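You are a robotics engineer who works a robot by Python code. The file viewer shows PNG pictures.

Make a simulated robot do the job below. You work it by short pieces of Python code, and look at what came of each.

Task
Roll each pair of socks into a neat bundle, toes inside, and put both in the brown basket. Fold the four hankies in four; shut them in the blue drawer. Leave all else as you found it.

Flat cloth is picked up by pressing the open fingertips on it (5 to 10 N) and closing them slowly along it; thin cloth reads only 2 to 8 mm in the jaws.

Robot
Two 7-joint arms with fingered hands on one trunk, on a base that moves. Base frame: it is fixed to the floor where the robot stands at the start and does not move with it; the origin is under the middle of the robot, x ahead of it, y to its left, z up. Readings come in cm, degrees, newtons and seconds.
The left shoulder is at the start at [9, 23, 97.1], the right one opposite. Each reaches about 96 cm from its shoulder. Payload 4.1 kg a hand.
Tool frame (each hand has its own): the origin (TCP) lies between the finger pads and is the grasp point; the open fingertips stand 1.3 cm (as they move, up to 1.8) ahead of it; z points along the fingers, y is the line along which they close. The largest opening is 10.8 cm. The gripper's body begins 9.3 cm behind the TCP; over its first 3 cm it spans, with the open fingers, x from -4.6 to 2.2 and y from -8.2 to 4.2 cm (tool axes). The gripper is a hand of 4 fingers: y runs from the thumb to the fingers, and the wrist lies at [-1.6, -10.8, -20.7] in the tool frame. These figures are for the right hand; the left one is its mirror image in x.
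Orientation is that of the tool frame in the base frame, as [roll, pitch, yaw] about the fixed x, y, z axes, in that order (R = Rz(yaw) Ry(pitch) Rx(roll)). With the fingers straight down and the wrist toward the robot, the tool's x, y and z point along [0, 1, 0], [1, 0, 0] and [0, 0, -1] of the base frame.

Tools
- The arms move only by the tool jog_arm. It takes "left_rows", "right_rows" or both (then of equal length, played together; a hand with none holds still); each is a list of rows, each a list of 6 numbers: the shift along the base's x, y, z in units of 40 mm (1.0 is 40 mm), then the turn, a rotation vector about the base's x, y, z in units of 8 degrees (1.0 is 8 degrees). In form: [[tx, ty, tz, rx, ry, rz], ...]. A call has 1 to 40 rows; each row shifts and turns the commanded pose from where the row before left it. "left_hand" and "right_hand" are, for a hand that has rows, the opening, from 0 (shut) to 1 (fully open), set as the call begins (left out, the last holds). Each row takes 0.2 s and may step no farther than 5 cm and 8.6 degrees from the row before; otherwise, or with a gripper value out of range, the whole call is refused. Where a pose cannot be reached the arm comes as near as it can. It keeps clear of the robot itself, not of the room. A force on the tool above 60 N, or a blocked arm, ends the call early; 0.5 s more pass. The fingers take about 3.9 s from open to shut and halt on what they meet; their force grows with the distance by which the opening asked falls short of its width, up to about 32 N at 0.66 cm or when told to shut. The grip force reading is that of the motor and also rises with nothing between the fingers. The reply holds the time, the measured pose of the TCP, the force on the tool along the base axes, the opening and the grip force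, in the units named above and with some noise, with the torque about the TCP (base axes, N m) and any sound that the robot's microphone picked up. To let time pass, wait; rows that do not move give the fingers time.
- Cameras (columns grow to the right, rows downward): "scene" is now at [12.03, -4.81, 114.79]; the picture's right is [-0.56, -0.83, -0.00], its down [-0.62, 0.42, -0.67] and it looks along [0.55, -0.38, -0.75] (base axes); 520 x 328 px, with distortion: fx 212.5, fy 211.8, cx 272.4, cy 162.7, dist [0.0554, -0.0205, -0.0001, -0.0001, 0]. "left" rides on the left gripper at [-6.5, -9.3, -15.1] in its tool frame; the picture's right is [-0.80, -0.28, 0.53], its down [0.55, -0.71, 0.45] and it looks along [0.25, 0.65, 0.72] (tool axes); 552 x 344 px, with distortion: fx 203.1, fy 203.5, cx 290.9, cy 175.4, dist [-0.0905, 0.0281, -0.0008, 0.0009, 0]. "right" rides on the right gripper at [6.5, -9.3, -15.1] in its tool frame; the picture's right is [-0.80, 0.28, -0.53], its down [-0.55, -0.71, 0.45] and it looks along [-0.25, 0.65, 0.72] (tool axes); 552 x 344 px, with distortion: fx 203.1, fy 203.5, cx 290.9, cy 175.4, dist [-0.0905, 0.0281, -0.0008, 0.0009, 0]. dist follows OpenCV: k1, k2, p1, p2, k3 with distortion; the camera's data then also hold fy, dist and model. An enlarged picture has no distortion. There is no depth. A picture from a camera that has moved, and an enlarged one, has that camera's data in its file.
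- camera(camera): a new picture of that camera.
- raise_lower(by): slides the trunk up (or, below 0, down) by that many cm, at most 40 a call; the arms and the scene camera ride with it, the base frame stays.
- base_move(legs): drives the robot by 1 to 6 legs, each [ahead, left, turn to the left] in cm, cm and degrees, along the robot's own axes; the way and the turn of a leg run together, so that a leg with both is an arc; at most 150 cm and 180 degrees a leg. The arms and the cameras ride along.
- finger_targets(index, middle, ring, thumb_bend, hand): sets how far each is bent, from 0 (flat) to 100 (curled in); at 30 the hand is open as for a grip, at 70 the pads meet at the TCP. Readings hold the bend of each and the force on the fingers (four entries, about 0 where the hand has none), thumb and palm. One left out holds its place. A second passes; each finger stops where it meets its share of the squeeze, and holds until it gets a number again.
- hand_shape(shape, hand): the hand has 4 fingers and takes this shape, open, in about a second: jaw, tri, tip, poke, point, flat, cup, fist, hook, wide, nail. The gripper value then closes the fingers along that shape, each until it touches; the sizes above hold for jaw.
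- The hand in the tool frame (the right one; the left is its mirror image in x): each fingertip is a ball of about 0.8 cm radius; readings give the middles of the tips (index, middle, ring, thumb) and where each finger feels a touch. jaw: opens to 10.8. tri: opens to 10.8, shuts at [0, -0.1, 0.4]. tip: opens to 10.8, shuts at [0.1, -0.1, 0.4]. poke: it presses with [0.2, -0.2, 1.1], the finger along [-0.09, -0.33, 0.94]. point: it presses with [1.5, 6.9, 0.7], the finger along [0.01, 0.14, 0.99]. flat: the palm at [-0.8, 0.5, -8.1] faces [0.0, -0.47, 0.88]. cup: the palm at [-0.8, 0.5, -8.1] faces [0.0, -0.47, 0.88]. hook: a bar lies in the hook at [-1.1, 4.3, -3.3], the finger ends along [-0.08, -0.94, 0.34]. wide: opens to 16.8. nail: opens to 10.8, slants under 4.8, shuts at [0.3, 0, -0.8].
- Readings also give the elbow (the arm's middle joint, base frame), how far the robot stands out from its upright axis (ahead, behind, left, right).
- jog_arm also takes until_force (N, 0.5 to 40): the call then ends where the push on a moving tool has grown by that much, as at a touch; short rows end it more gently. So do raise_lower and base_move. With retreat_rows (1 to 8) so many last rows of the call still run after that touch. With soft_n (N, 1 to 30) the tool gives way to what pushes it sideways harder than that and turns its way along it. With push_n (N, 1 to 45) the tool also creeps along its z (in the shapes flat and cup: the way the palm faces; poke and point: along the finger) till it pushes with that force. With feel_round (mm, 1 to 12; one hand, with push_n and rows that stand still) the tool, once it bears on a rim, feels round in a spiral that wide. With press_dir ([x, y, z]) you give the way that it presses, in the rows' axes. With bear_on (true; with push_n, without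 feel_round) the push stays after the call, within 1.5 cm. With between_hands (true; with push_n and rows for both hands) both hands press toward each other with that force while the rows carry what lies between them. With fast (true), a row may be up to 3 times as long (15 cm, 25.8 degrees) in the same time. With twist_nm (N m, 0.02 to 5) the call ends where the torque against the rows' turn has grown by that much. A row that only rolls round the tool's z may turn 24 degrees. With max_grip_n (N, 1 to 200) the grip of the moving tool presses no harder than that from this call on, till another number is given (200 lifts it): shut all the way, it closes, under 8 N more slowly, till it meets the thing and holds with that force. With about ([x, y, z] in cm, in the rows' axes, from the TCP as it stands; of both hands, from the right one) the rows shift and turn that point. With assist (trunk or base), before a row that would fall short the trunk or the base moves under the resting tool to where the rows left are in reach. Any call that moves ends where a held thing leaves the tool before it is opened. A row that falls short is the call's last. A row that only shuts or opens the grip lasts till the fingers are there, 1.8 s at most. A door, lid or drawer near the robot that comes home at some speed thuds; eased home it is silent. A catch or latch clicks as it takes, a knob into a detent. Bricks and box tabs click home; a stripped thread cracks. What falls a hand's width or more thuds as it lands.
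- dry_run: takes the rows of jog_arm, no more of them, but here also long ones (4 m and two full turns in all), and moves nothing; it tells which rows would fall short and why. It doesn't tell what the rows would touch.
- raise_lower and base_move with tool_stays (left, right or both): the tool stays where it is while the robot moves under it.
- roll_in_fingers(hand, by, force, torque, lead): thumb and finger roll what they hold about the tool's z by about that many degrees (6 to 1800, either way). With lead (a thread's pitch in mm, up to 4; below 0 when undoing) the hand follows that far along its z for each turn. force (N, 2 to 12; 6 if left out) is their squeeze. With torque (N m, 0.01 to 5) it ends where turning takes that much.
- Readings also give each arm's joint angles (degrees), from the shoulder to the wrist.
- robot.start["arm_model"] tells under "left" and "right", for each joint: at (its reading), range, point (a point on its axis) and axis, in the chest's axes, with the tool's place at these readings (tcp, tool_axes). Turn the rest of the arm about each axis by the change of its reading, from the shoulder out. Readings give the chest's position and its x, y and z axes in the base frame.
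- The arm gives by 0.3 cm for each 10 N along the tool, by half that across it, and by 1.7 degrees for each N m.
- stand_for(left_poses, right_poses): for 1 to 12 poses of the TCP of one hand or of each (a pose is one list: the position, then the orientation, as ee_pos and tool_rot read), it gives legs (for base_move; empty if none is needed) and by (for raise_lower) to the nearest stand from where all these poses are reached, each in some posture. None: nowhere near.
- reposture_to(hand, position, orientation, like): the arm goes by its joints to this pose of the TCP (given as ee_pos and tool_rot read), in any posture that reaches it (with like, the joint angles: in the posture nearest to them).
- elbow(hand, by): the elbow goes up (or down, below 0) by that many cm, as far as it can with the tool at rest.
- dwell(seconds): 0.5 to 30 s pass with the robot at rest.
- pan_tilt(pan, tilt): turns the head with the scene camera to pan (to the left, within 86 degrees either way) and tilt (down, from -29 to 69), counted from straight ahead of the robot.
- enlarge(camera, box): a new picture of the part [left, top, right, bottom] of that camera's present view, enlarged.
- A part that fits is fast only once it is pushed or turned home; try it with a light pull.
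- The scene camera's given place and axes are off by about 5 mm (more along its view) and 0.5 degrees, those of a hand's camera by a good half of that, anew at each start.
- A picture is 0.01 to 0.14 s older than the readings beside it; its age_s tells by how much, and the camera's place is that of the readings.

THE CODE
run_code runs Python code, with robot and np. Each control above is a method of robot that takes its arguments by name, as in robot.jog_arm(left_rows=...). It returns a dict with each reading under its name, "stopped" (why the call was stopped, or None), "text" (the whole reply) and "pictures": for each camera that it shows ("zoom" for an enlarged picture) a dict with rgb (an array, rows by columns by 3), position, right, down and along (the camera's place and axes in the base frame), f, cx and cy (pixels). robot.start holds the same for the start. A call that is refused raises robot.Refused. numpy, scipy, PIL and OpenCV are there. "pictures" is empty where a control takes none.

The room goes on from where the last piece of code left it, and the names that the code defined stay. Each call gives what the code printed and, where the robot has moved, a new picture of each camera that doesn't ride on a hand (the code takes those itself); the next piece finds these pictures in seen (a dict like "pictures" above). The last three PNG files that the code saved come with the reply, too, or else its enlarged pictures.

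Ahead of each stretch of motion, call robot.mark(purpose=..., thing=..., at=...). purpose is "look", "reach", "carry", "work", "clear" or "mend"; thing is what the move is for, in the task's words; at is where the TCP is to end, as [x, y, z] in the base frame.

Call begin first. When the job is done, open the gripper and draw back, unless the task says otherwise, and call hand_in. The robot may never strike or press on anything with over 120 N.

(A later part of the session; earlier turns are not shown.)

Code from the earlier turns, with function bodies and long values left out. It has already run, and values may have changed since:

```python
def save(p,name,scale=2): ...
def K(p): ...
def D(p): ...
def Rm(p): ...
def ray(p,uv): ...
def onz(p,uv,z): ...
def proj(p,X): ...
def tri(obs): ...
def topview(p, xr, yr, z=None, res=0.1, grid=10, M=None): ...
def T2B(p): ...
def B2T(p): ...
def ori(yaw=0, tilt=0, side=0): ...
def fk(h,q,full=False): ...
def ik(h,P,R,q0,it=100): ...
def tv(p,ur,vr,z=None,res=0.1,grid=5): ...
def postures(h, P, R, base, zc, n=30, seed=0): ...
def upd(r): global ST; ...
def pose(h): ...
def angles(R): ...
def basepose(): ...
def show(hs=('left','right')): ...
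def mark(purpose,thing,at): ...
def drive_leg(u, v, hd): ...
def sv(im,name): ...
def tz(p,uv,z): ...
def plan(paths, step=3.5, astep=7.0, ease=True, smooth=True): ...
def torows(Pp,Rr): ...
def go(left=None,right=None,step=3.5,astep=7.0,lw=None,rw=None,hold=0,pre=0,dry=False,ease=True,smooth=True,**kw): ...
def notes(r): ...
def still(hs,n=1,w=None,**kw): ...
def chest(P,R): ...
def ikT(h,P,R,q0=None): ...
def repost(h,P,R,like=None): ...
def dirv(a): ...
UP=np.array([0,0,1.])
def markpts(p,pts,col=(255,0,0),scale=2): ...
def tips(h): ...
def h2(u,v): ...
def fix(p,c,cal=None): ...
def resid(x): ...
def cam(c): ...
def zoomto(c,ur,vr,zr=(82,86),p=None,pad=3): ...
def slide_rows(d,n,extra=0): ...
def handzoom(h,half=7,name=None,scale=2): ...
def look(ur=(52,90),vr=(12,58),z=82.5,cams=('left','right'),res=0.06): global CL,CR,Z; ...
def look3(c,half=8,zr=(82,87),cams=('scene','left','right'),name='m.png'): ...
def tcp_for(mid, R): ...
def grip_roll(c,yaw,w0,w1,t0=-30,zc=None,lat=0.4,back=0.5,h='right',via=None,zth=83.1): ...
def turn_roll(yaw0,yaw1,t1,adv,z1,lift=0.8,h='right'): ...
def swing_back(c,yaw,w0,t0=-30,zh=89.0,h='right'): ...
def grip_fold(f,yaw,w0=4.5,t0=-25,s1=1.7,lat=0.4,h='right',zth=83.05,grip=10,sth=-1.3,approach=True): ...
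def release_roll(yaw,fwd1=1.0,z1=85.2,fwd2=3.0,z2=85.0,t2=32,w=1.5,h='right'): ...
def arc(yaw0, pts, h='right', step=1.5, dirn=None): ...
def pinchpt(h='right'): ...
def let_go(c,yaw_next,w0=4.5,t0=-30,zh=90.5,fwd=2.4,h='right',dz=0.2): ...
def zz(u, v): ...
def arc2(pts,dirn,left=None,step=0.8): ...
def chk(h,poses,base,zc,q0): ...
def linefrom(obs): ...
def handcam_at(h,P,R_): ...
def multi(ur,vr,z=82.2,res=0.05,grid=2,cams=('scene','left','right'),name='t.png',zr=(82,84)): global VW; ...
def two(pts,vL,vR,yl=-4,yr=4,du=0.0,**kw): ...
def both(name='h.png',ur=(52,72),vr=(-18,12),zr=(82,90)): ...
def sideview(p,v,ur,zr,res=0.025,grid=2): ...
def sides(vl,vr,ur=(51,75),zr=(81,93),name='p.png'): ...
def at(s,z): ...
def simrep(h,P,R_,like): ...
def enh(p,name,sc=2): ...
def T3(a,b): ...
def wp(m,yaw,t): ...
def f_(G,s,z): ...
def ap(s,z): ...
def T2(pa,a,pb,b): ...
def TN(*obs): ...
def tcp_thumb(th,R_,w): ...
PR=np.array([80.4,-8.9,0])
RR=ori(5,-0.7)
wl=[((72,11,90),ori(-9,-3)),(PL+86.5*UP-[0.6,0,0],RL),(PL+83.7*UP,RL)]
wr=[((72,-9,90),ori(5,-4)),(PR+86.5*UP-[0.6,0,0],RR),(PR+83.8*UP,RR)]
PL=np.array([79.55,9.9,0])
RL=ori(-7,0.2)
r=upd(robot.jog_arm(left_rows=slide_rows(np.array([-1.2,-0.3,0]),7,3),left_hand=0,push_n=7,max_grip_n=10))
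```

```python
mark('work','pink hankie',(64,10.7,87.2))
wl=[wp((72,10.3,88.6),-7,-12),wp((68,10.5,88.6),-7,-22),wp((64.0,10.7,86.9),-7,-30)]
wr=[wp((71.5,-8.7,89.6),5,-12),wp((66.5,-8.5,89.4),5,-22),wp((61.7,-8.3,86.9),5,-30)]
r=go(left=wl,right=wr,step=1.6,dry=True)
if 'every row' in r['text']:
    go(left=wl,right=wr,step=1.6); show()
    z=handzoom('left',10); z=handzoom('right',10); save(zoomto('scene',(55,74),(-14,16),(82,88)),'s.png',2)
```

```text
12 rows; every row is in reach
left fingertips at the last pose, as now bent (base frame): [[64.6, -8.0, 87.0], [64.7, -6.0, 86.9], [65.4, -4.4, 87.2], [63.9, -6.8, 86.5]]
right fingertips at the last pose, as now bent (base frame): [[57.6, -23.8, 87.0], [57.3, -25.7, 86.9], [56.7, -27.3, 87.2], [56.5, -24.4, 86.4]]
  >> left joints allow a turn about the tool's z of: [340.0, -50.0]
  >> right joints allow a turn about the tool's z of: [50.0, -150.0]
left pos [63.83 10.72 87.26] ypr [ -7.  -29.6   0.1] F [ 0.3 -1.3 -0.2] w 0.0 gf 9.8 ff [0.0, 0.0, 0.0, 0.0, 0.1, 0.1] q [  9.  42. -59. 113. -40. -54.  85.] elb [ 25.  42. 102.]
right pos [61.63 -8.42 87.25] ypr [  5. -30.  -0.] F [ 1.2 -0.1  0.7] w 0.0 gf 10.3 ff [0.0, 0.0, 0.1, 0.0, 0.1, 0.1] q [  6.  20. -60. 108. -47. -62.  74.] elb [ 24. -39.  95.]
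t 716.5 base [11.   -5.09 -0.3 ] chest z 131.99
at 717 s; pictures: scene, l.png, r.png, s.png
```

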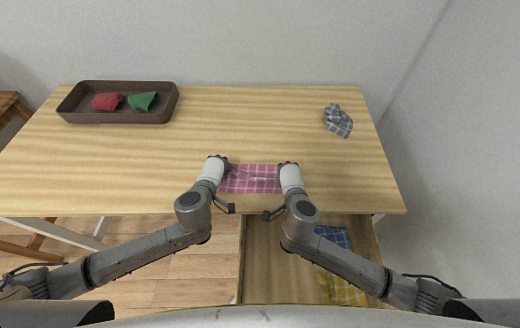

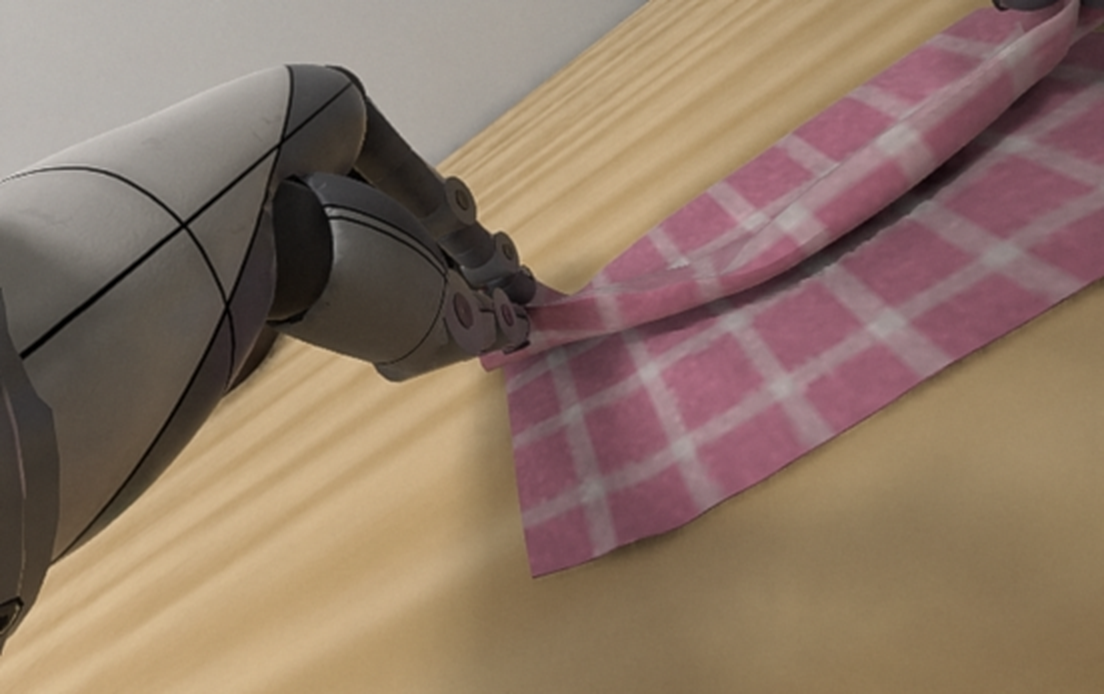

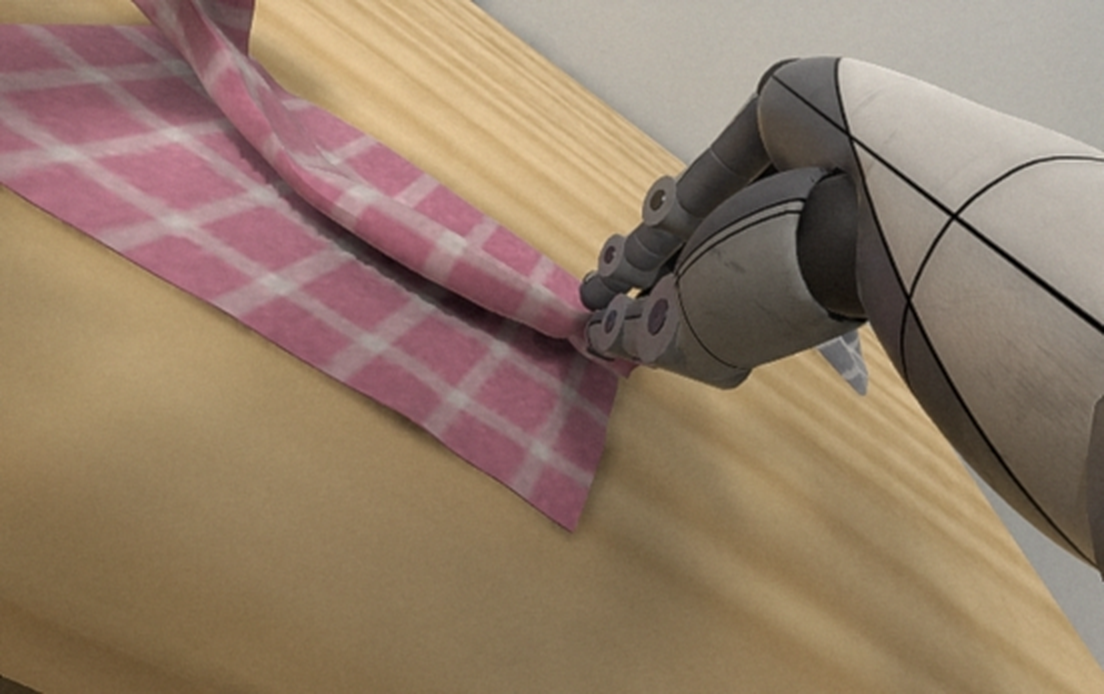

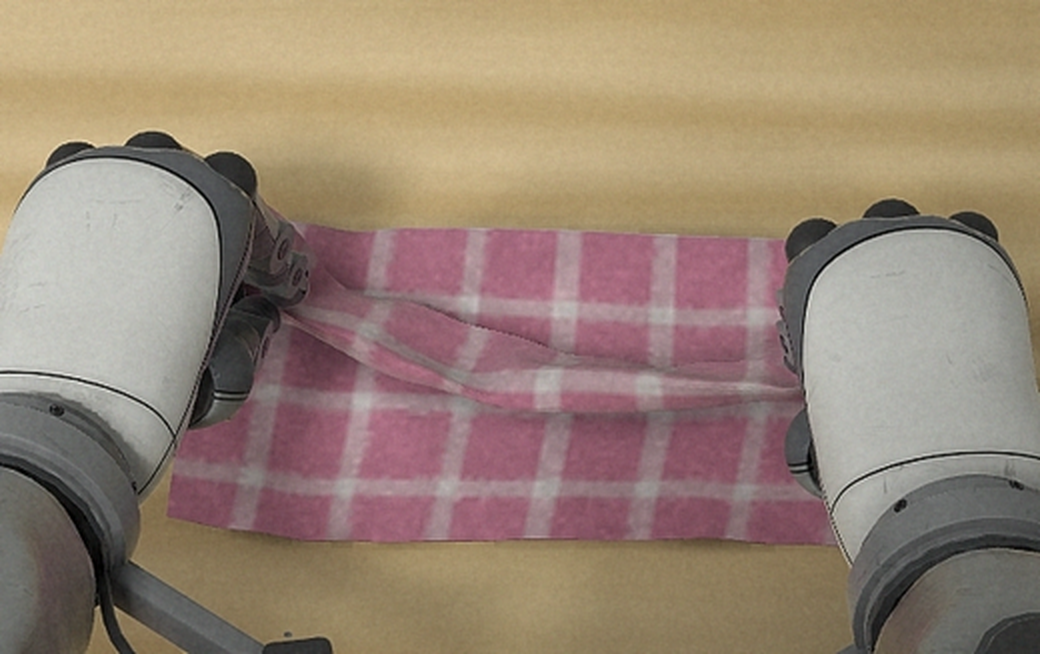

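```python
print(tz(VW['scene'],(0,0),82.3) if False else '', )
mark('clear','pink hankie',(56,10.7,86))
wl=[wp((63.2,10.8,86.2),-7,-28),wp((59.5,10.9,85.0),-7,-18),wp((55.5,11,85.0),-7,-14)]
wr=[wp((61.0,-8.4,86.2),5,-28),wp((58,-8.4,85.0),5,-18),wp((54.5,-8.4,85.0),5,-14)]
r=go(left=wl,right=wr,step=1.2,dry=True)
if 'every row' in r['text']:
    go(left=wl,right=wr,step=1.2,pre=3,lw=3.3,rw=3.3); show()
    z=handzoom('left',12); z=handzoom('right',12); multi((52,76),(-18,18),cams=('scene','right','left'),res=0.065,z=82.4)
```

```text
9 rows; every row is in reach
left fingertips at the last pose, as now bent (base frame): [[56.6, -5.5, 85.0], [56.7, -3.4, 84.9], [57.5, -1.9, 85.4], [55.8, -4.2, 84.8]]
right fingertips at the last pose, as now bent (base frame): [[50.7, -21.7, 85.1], [50.4, -23.7, 85.0], [49.8, -25.3, 85.3], [49.5, -22.4, 84.8]]
  >> left joints allow a turn about the tool's z of: [350.0, -50.0]
  >> right joints allow a turn about the tool's z of: [50.0, -130.0]
left pos [55.57 11.01 85.41] ypr [ -6.9 -14.3  -0.1] F [-0.5 -1.  -0.4] w 3.46 gf 0.0 ff [0.0, 0.1, 0.1, 0.0, 0.0, 0.1] q [  7.  45. -64. 125. -25. -66.  76.] elb [ 24.  44. 103.]
right pos [54.48 -8.33 85.41] ypr [  5.  -14.4   0.3] F [ 3.   1.6 -0.9] w 3.29 gf 0.0 ff [0.0, 0.1, 0.0, 0.0, 0.0, 0.0] q [  2.  19. -62. 117. -34. -75.  63.] elb [ 21. -39.  95.]
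t 720.3 base [11.   -5.09 -0.3 ] chest z 132.03
at 720 s; pictures: scene, l.png, r.png, t.png
```

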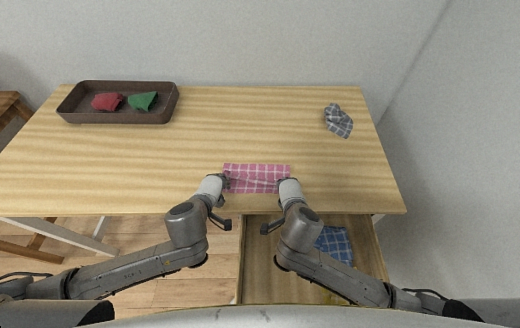

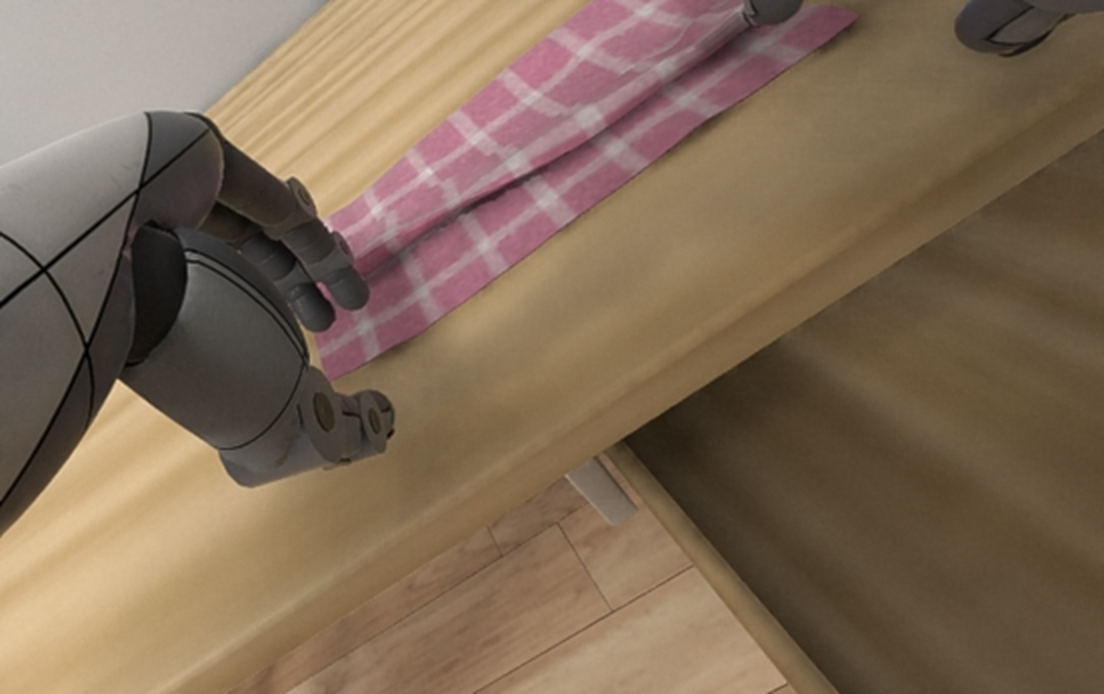

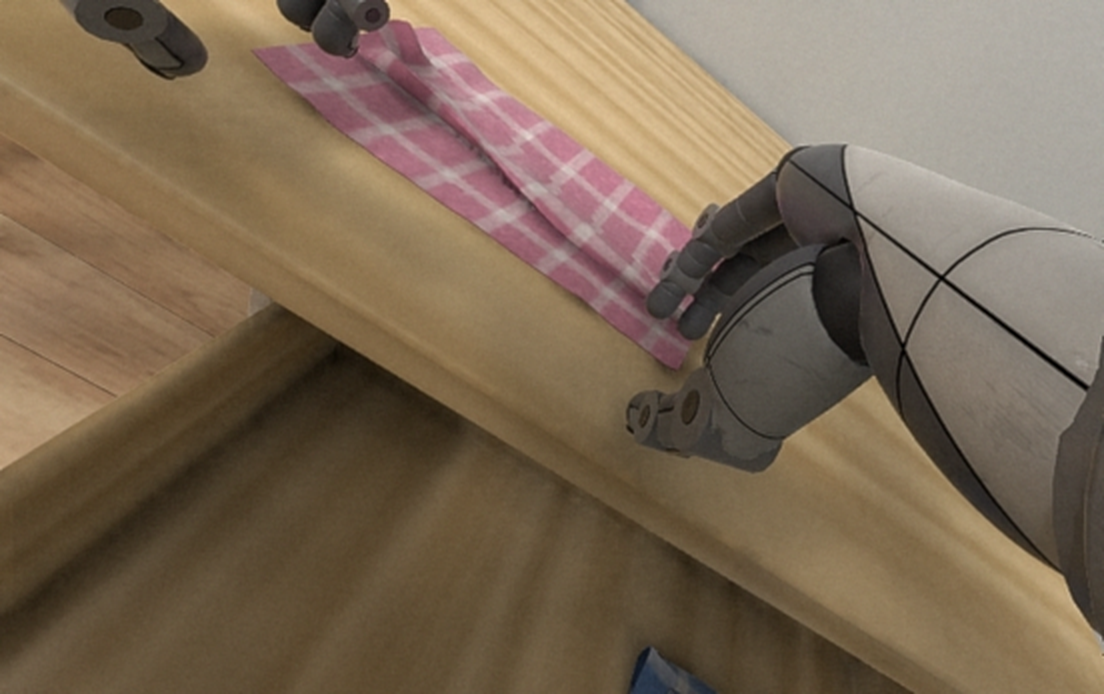

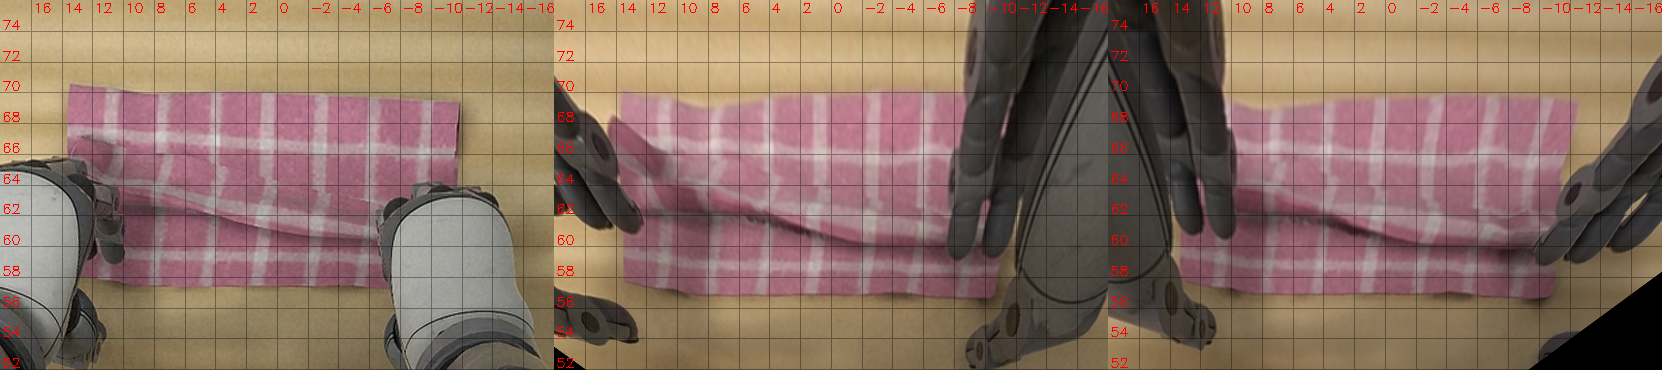

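```python
PL=np.array([68.6,10.3,0]); PR=np.array([68.0,-8.9,0]); RL=ori(-7,0.5); RR=ori(4,0.3)
mark('mend','pink hankie',PL+83.3*UP)
wl=[((58,10.8,88),ori(-7,-10)),(PL+87.5*UP-[1.5,0,0],RL),(PL+83.7*UP,RL)]; wr=[((57,-8.6,88),ori(5,-10)),(PR+87.5*UP-[1.5,0,0],RR),(PR+83.8*UP,RR)]
r=go(left=wl,right=wr,dry=True,step=2.5)
if 'every row' in r['text']:
    go(left=wl,right=wr,step=2.5,lw=3.0,rw=3.2)
    still(['left','right'],5,push_n=7); show(); print(tips('left'),tips('right'))
    r=upd(robot.jog_arm(left_rows=slide_rows(np.array([-1.2,-0.3,0]),6,3),right_rows=slide_rows(np.array([-1.2,0.3,0]),6,3),left_hand=0,right_hand=0,push_n=7,max_grip_n=10)); show()
    go(left=[((66,10.0,88),RL)],right=[((65.6,-8.6,88),RR)],step=1.5); show()
    z=handzoom('left',10); z=handzoom('right',10); save(zoomto('scene',(55,74),(-14,16),(82,88)),'s.png',2)
```

```text
8 rows; every row is in reach
left fingertips at the last pose, as now bent (base frame): [[70.7, -10.2, 83.3], [71.4, -8.7, 83.3], [72.1, -7.1, 83.7], [66.6, -7.4, 83.4]]
right fingertips at the last pose, as now bent (base frame): [[65.6, -26.4, 83.4], [65.2, -28.3, 83.3], [65.0, -30.0, 83.7], [60.6, -26.5, 83.5]]
  >> left joints allow a turn about the tool's z of: [60.0, -40.0]
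  >> right joints allow a turn about the tool's z of: [40.0, -240.0]
  >> left_mean force: [-1.4, -0.77, 2.63]
  >> right_mean force: [1.36, -1.98, 3.63]
  >> right_touch: [[1.37, 2.36, 1.34], -, -, -]
  >> left joints allow a turn about the tool's z of: [60.0, -40.0]
  >> right joints allow a turn about the tool's z of: [40.0, -240.0]
left pos [68.54 10.28 83.16] ypr [-7.   0.6  0.1] F [-0.7 -0.3  7.2] w 2.92 gf 0.1 ff [0.0, 0.0, 0.0, 0.0, 0.0, 0.0] q [ 27.  40. -61. 108.  10. -68.  66.] elb [ 37.  40. 106.]
right pos [67.96 -8.95 83.32] ypr [ 4.2  0.4 -0. ] F [ 1.5 -1.8  7.3] w 3.32 gf 0.0 ff [0.9, 0.0, 0.0, 0.1, 0.0, 0.0] q [ 20.  13. -48. 100.  -5. -79.  52.] elb [ 34. -34.  97.]
t 723.9 base [11.   -5.09 -0.3 ] chest z 132.05
[[70.69  9.15 82.77]
 [70.85 11.   82.59]
 [71.12 12.67 83.18]
 [66.21 10.63 82.88]] [[ 70.21  -7.86  82.91]
 [ 70.44  -9.8   82.83]
 [ 70.52 -11.42  83.18]
 [ 65.6   -9.28  83.08]]
left pos [67.31 10.01 83.23] ypr [-7.   0.7  0.1] F [-0.4 -1.7  6.9] w 0.0 gf 9.9 ff [0.1, 0.1, 0.0, 0.1, 0.0, 0.0] q [ 26.  40. -61. 110.   9. -69.  66.] elb [ 36.  40. 105.]
right pos [66.78 -8.66 83.46] ypr [ 4.2  0.4 -0. ] F [ 1.6 -1.2  6.5] w 0.0 gf 10.2 ff [0.0, 0.0, 0.1, 0.1, 0.1, 0.0] q [ 19.  13. -49. 101.  -6. -80.  52.] elb [ 33. -34.  97.]
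t 726.2 base [11.   -5.09 -0.3 ] chest z 132.03
  >> left joints allow a turn about the tool's z of: [250.0, -40.0]
  >> right joints allow a turn about the tool's z of: [40.0, -260.0]
left pos [65.95  9.96 87.74] ypr [-7.   0.4 -0.3] F [ 0.1 -0.1 -0.9] w 0.0 gf 3.4 ff [0.0, 0.0, 0.1, 0.1, 0.0, 0.0] q [ 27.  42. -59. 118.  11. -75.  66.] elb [ 36.  41. 106.]
right pos [65.55 -8.55 87.8 ] ypr [3.7 0.5 0. ] F [ 1.5 -0.2 -0.2] w 0.0 gf 10.0 ff [0.0, 0.0, 0.0, 0.0, 0.1, 0.0] q [ 19.  12. -48. 109.  -6. -88.  51.] elb [ 33. -34.  97.]
t 728.1 base [11.   -5.09 -0.3 ] chest z 132.03
at 729 s; pictures: scene, l.png, r.png, s.png
```

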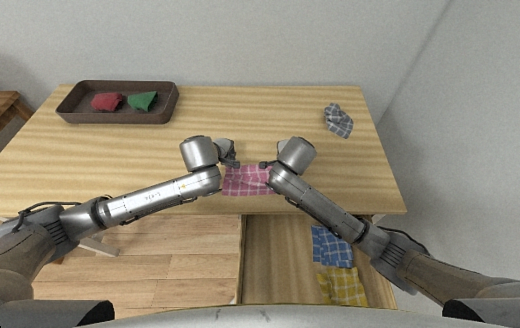

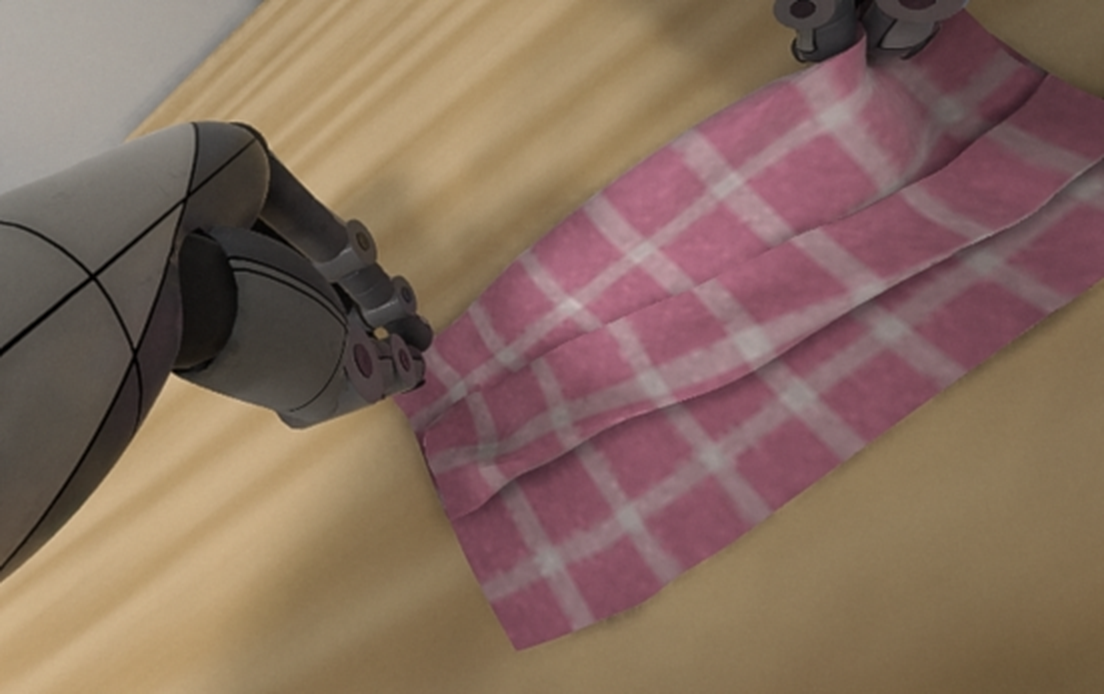

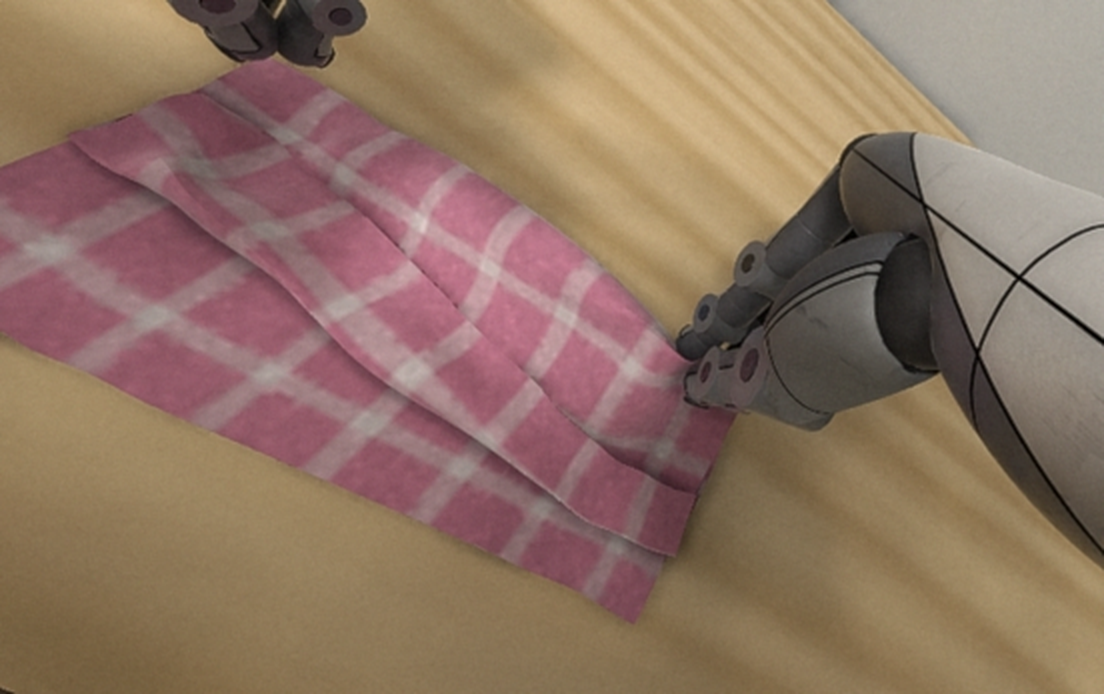

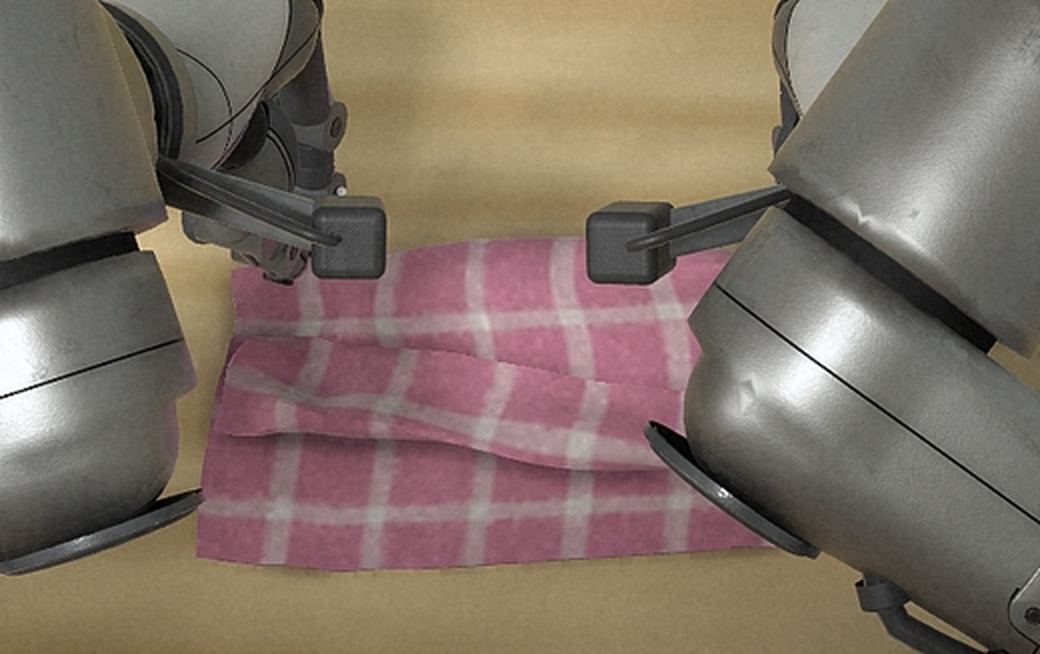

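```python
multi((52,76),(-4,18),cams=('scene','right','left'),res=0.045,z=82.5)
```

```text
at 729 s; pictures: t.png
```

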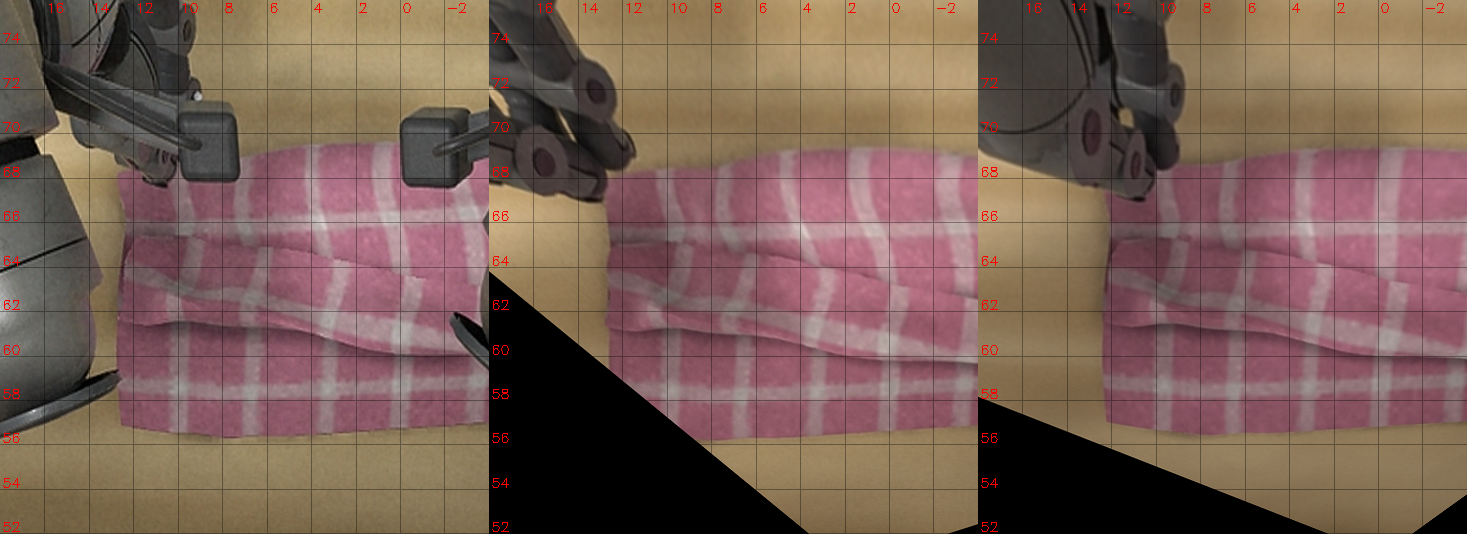

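```python
PL=np.array([67.1,7.9,0]); RL=ori(-8,1.3)
mark('mend','pink hankie',PL+83.3*UP)
go(left=[(PL+86.5*UP,RL),(PL+83.7*UP,RL)],step=1.4,lw=4.3,pre=3)
still(['left'],5,push_n=7); show(['left']); print(tips('left'))
r=upd(robot.jog_arm(left_rows=slide_rows(np.array([-1.5,0,0]),8,3),left_hand=0,push_n=7,max_grip_n=10)); show(['left'])
go(left=[((65.3,7.9,88),ori(-9,0))],step=1.5); show()
z=handzoom('left',10); z=handzoom('right',10); save(zoomto('scene',(55,74),(-14,16),(82,88)),'s.png',2)
```

```text
>> left joints allow a turn about the tool's z of: [70.0, -30.0]
  >> left_mean force: [-1.2, -0.54, 4.38]
  >> left_touch: [-, [1.28, 2.7, 1.35], -, -]
  >> right_mean force: [1.39, -0.07, 0.0]
  >> left joints allow a turn about the tool's z of: [70.0, -30.0]
left pos [67.19  7.91 83.13] ypr [-8.   1.   0.1] F [-1.4 -0.7  6.2] w 4.37 gf 0.0 ff [0.0, 2.8, 0.0, 0.0, 0.0, 0.1] q [ 27.  38. -62. 109.   8. -70.  66.] elb [ 37.  38. 105.]
t 733.5 base [11.   -5.09 -0.3 ] chest z 132.09
[[69.9   6.55 82.72]
 [70.16  8.48 82.71]
 [70.54 10.11 83.05]
 [64.26  8.53 82.84]]
left pos [65.71  7.92 83.26] ypr [-8.1  1.1  0. ] F [ 0.8 -1.2  5.5] w 0.0 gf 10.3 ff [0.0, 0.4, 0.0, 0.0, 0.1, 0.0] q [ 26.  38. -62. 112.   7. -71.  66.] elb [ 36.  39. 104.]
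t 736.2 base [11.   -5.09 -0.4 ] chest z 132.08
  >> left joints allow a turn about the tool's z of: [260.0, -40.0]
left pos [65.23  7.91 87.74] ypr [-9.   0.2  0.1] F [-0.9 -1.5 -1.9] w 0.0 gf 9.7 ff [0.0, 0.1, 0.0, 0.1, 0.1, 0.0] q [ 27.  40. -60. 119.   9. -76.  65.] elb [ 37.  40. 106.]
right pos [65.61 -8.62 87.79] ypr [3.7 0.5 0. ] F [1.2 0.  0.1] w 0.0 gf 10.2 ff [0.0, 0.0, 0.1, 0.0, 0.1, 0.1] q [ 19.  12. -48. 109.  -6. -88.  51.] elb [ 33. -34.  97.]
t 737.7 base [11.   -5.09 -0.3 ] chest z 132.08
at 738 s; pictures: scene, l.png, r.png, s.png
```

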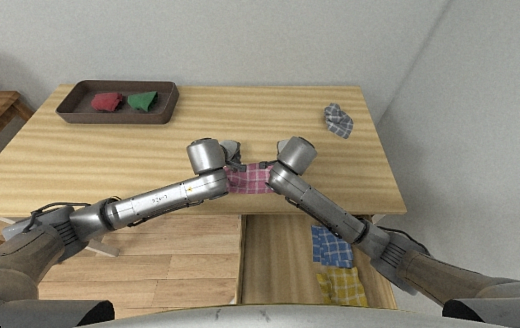

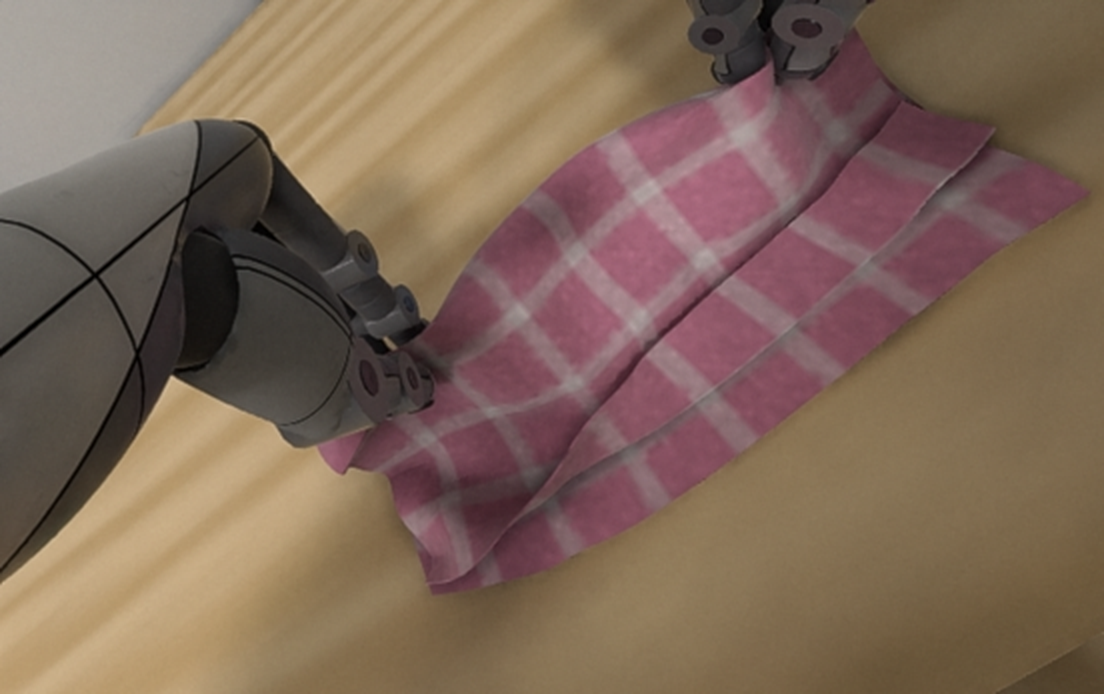

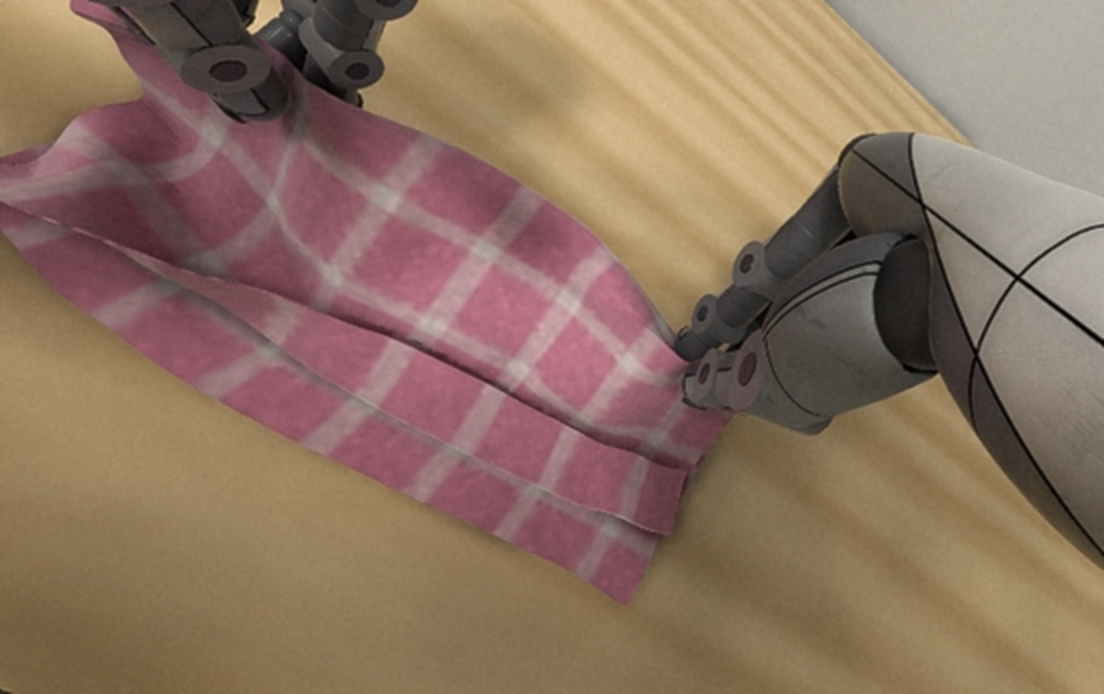

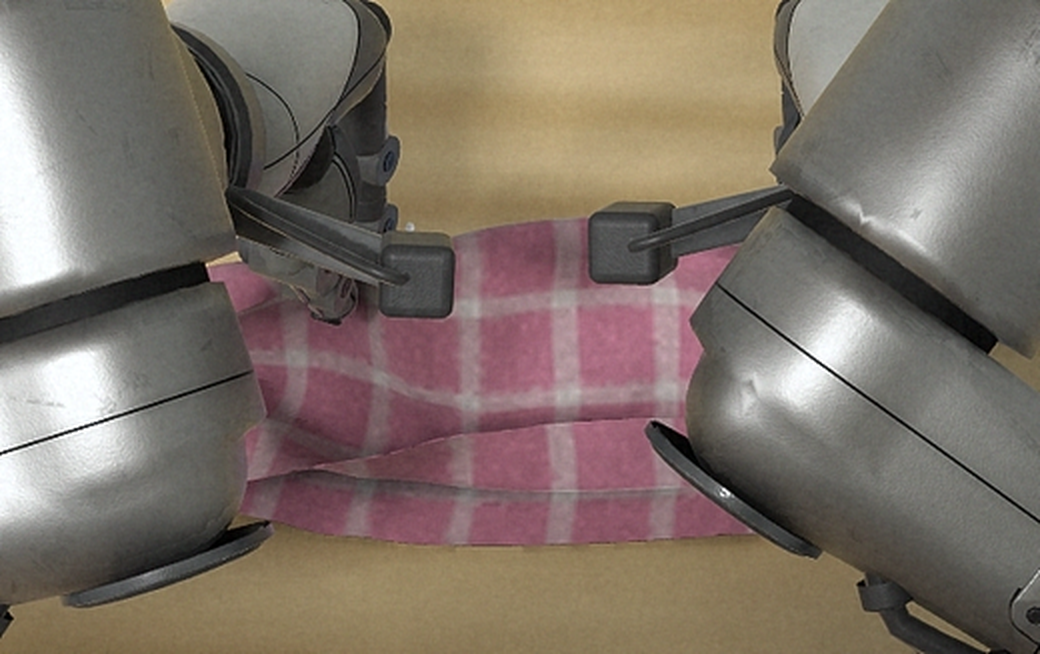

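```python
mark('mend','pink hankie',(63.5,8,93))
go(left=[((63.3,8.0,93),ori(-9,0))],right=[((63.5,-8.7,93),ori(5,0))],step=1.6); show()
z=handzoom('left',12); z=handzoom('right',12); save(zoomto('scene',(55,74),(-14,16),(82,92)),'s.png',2)
```

```text
>> left joints allow a turn about the tool's z of: [260.0, -40.0]
  >> right joints allow a turn about the tool's z of: [30.0, -270.0]
left pos [63.31  7.98 92.94] ypr [-9.   0.3  0.1] F [-0.2 -1.  -2.1] w 0.0 gf 10.2 ff [0.0, 0.0, 0.0, 0.0, 0.1, 0.0] q [ 28.  42. -58. 128.  12. -84.  66.] elb [ 38.  41. 107.]
right pos [63.56 -8.73 93.01] ypr [ 5.2  0.4 -0.1] F [2.5 0.9 0.7] w 0.0 gf 10.2 ff [0.0, 0.0, 0.1, 0.0, 0.0, 0.1] q [ 20.  12. -47. 118.  -5. -97.  48.] elb [ 34. -34.  97.]
t 739.7 base [11.   -5.09 -0.3 ] chest z 132.13
at 740 s; pictures: scene, l.png, r.png, s.png
```

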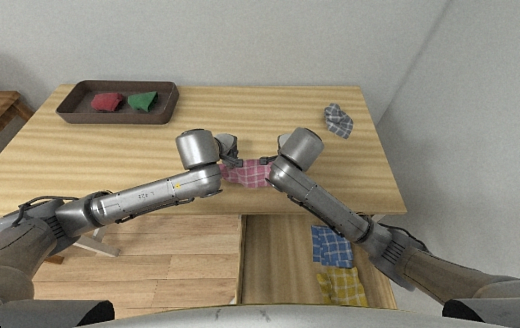

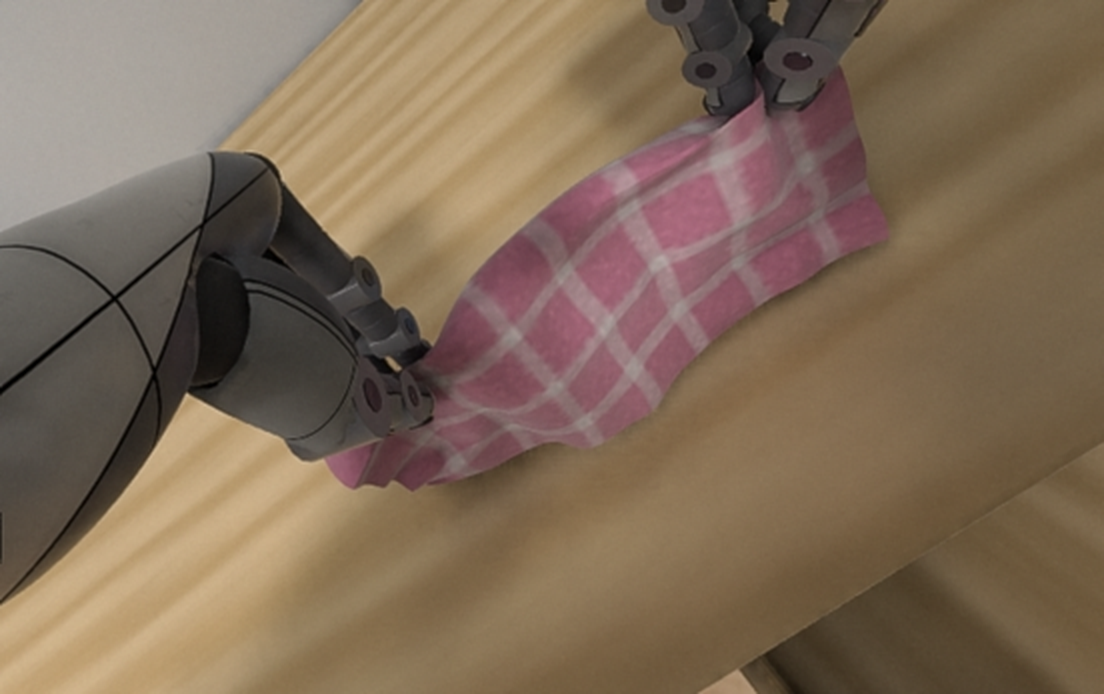

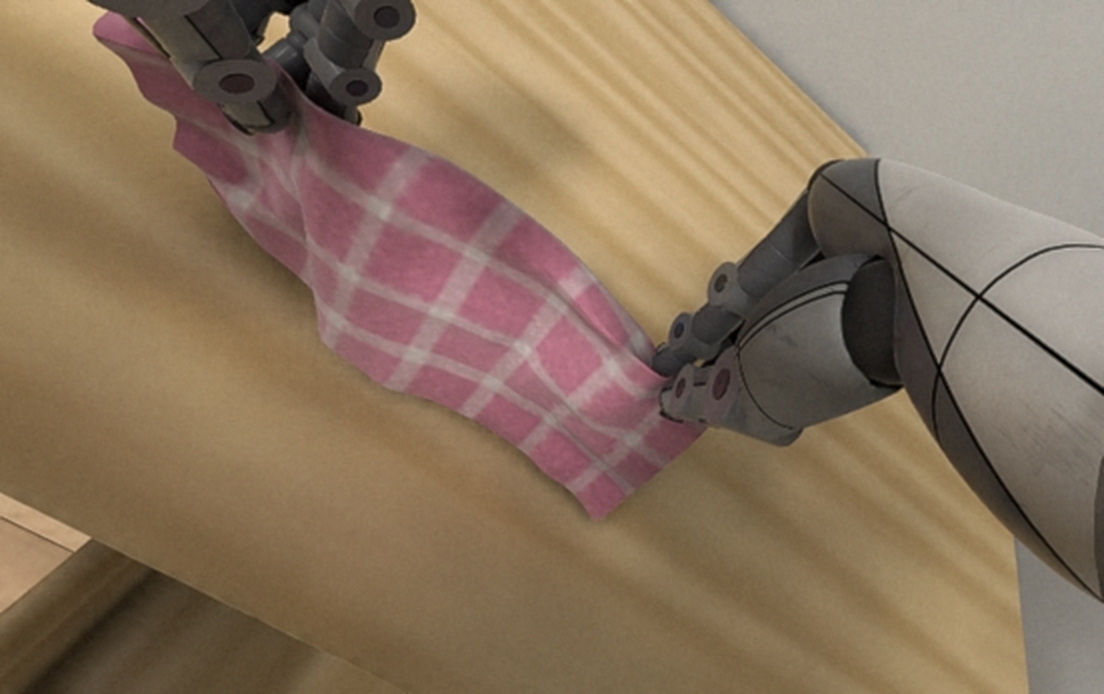

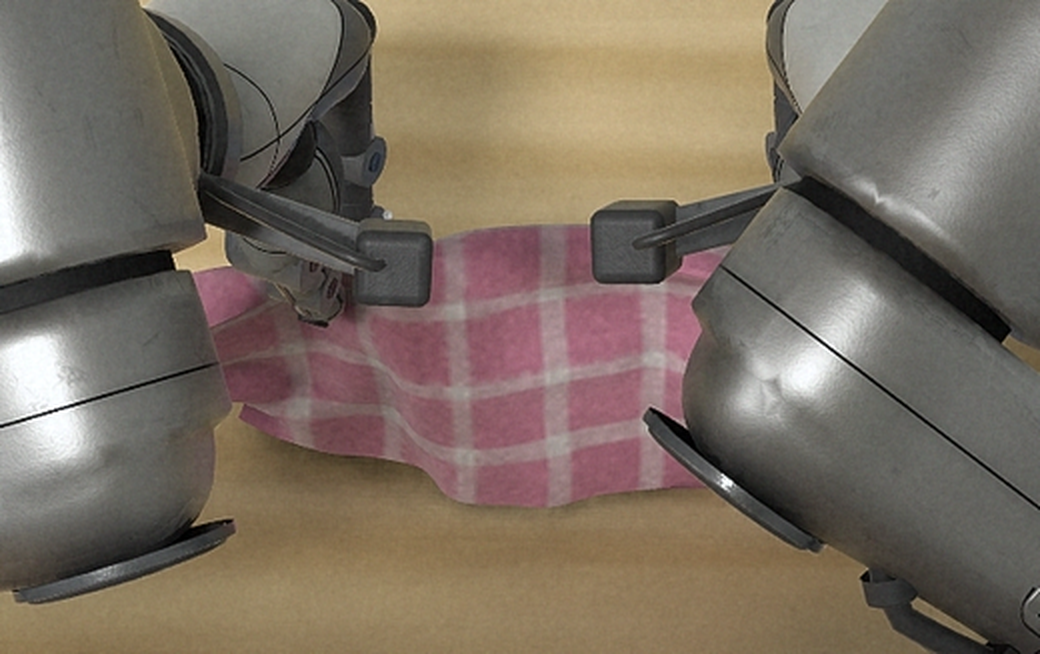

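```python
show(['left','right'])
p=cam('scene'); save(p,'s.png',2)
p=cam('left'); save(p,'l.png',2)
p=cam('right'); save(p,'r.png',2)
```

```text
left pos [63.31  7.98 92.94] ypr [-9.   0.3  0.1] F [-0.2 -1.  -2.1] w 0.0 gf 10.2 ff [0.0, 0.0, 0.0, 0.0, 0.1, 0.0] q [ 28.  42. -58. 128.  12. -84.  66.] elb [ 38.  41. 107.]
right pos [63.56 -8.73 93.01] ypr [ 5.2  0.4 -0.1] F [2.5 0.9 0.7] w 0.0 gf 10.2 ff [0.0, 0.0, 0.1, 0.0, 0.0, 0.1] q [ 20.  12. -47. 118.  -5. -97.  48.] elb [ 34. -34.  97.]
t 739.7 base [11.   -5.09 -0.3 ] chest z 132.13
at 740 s; pictures: s.png, l.png, r.png
```

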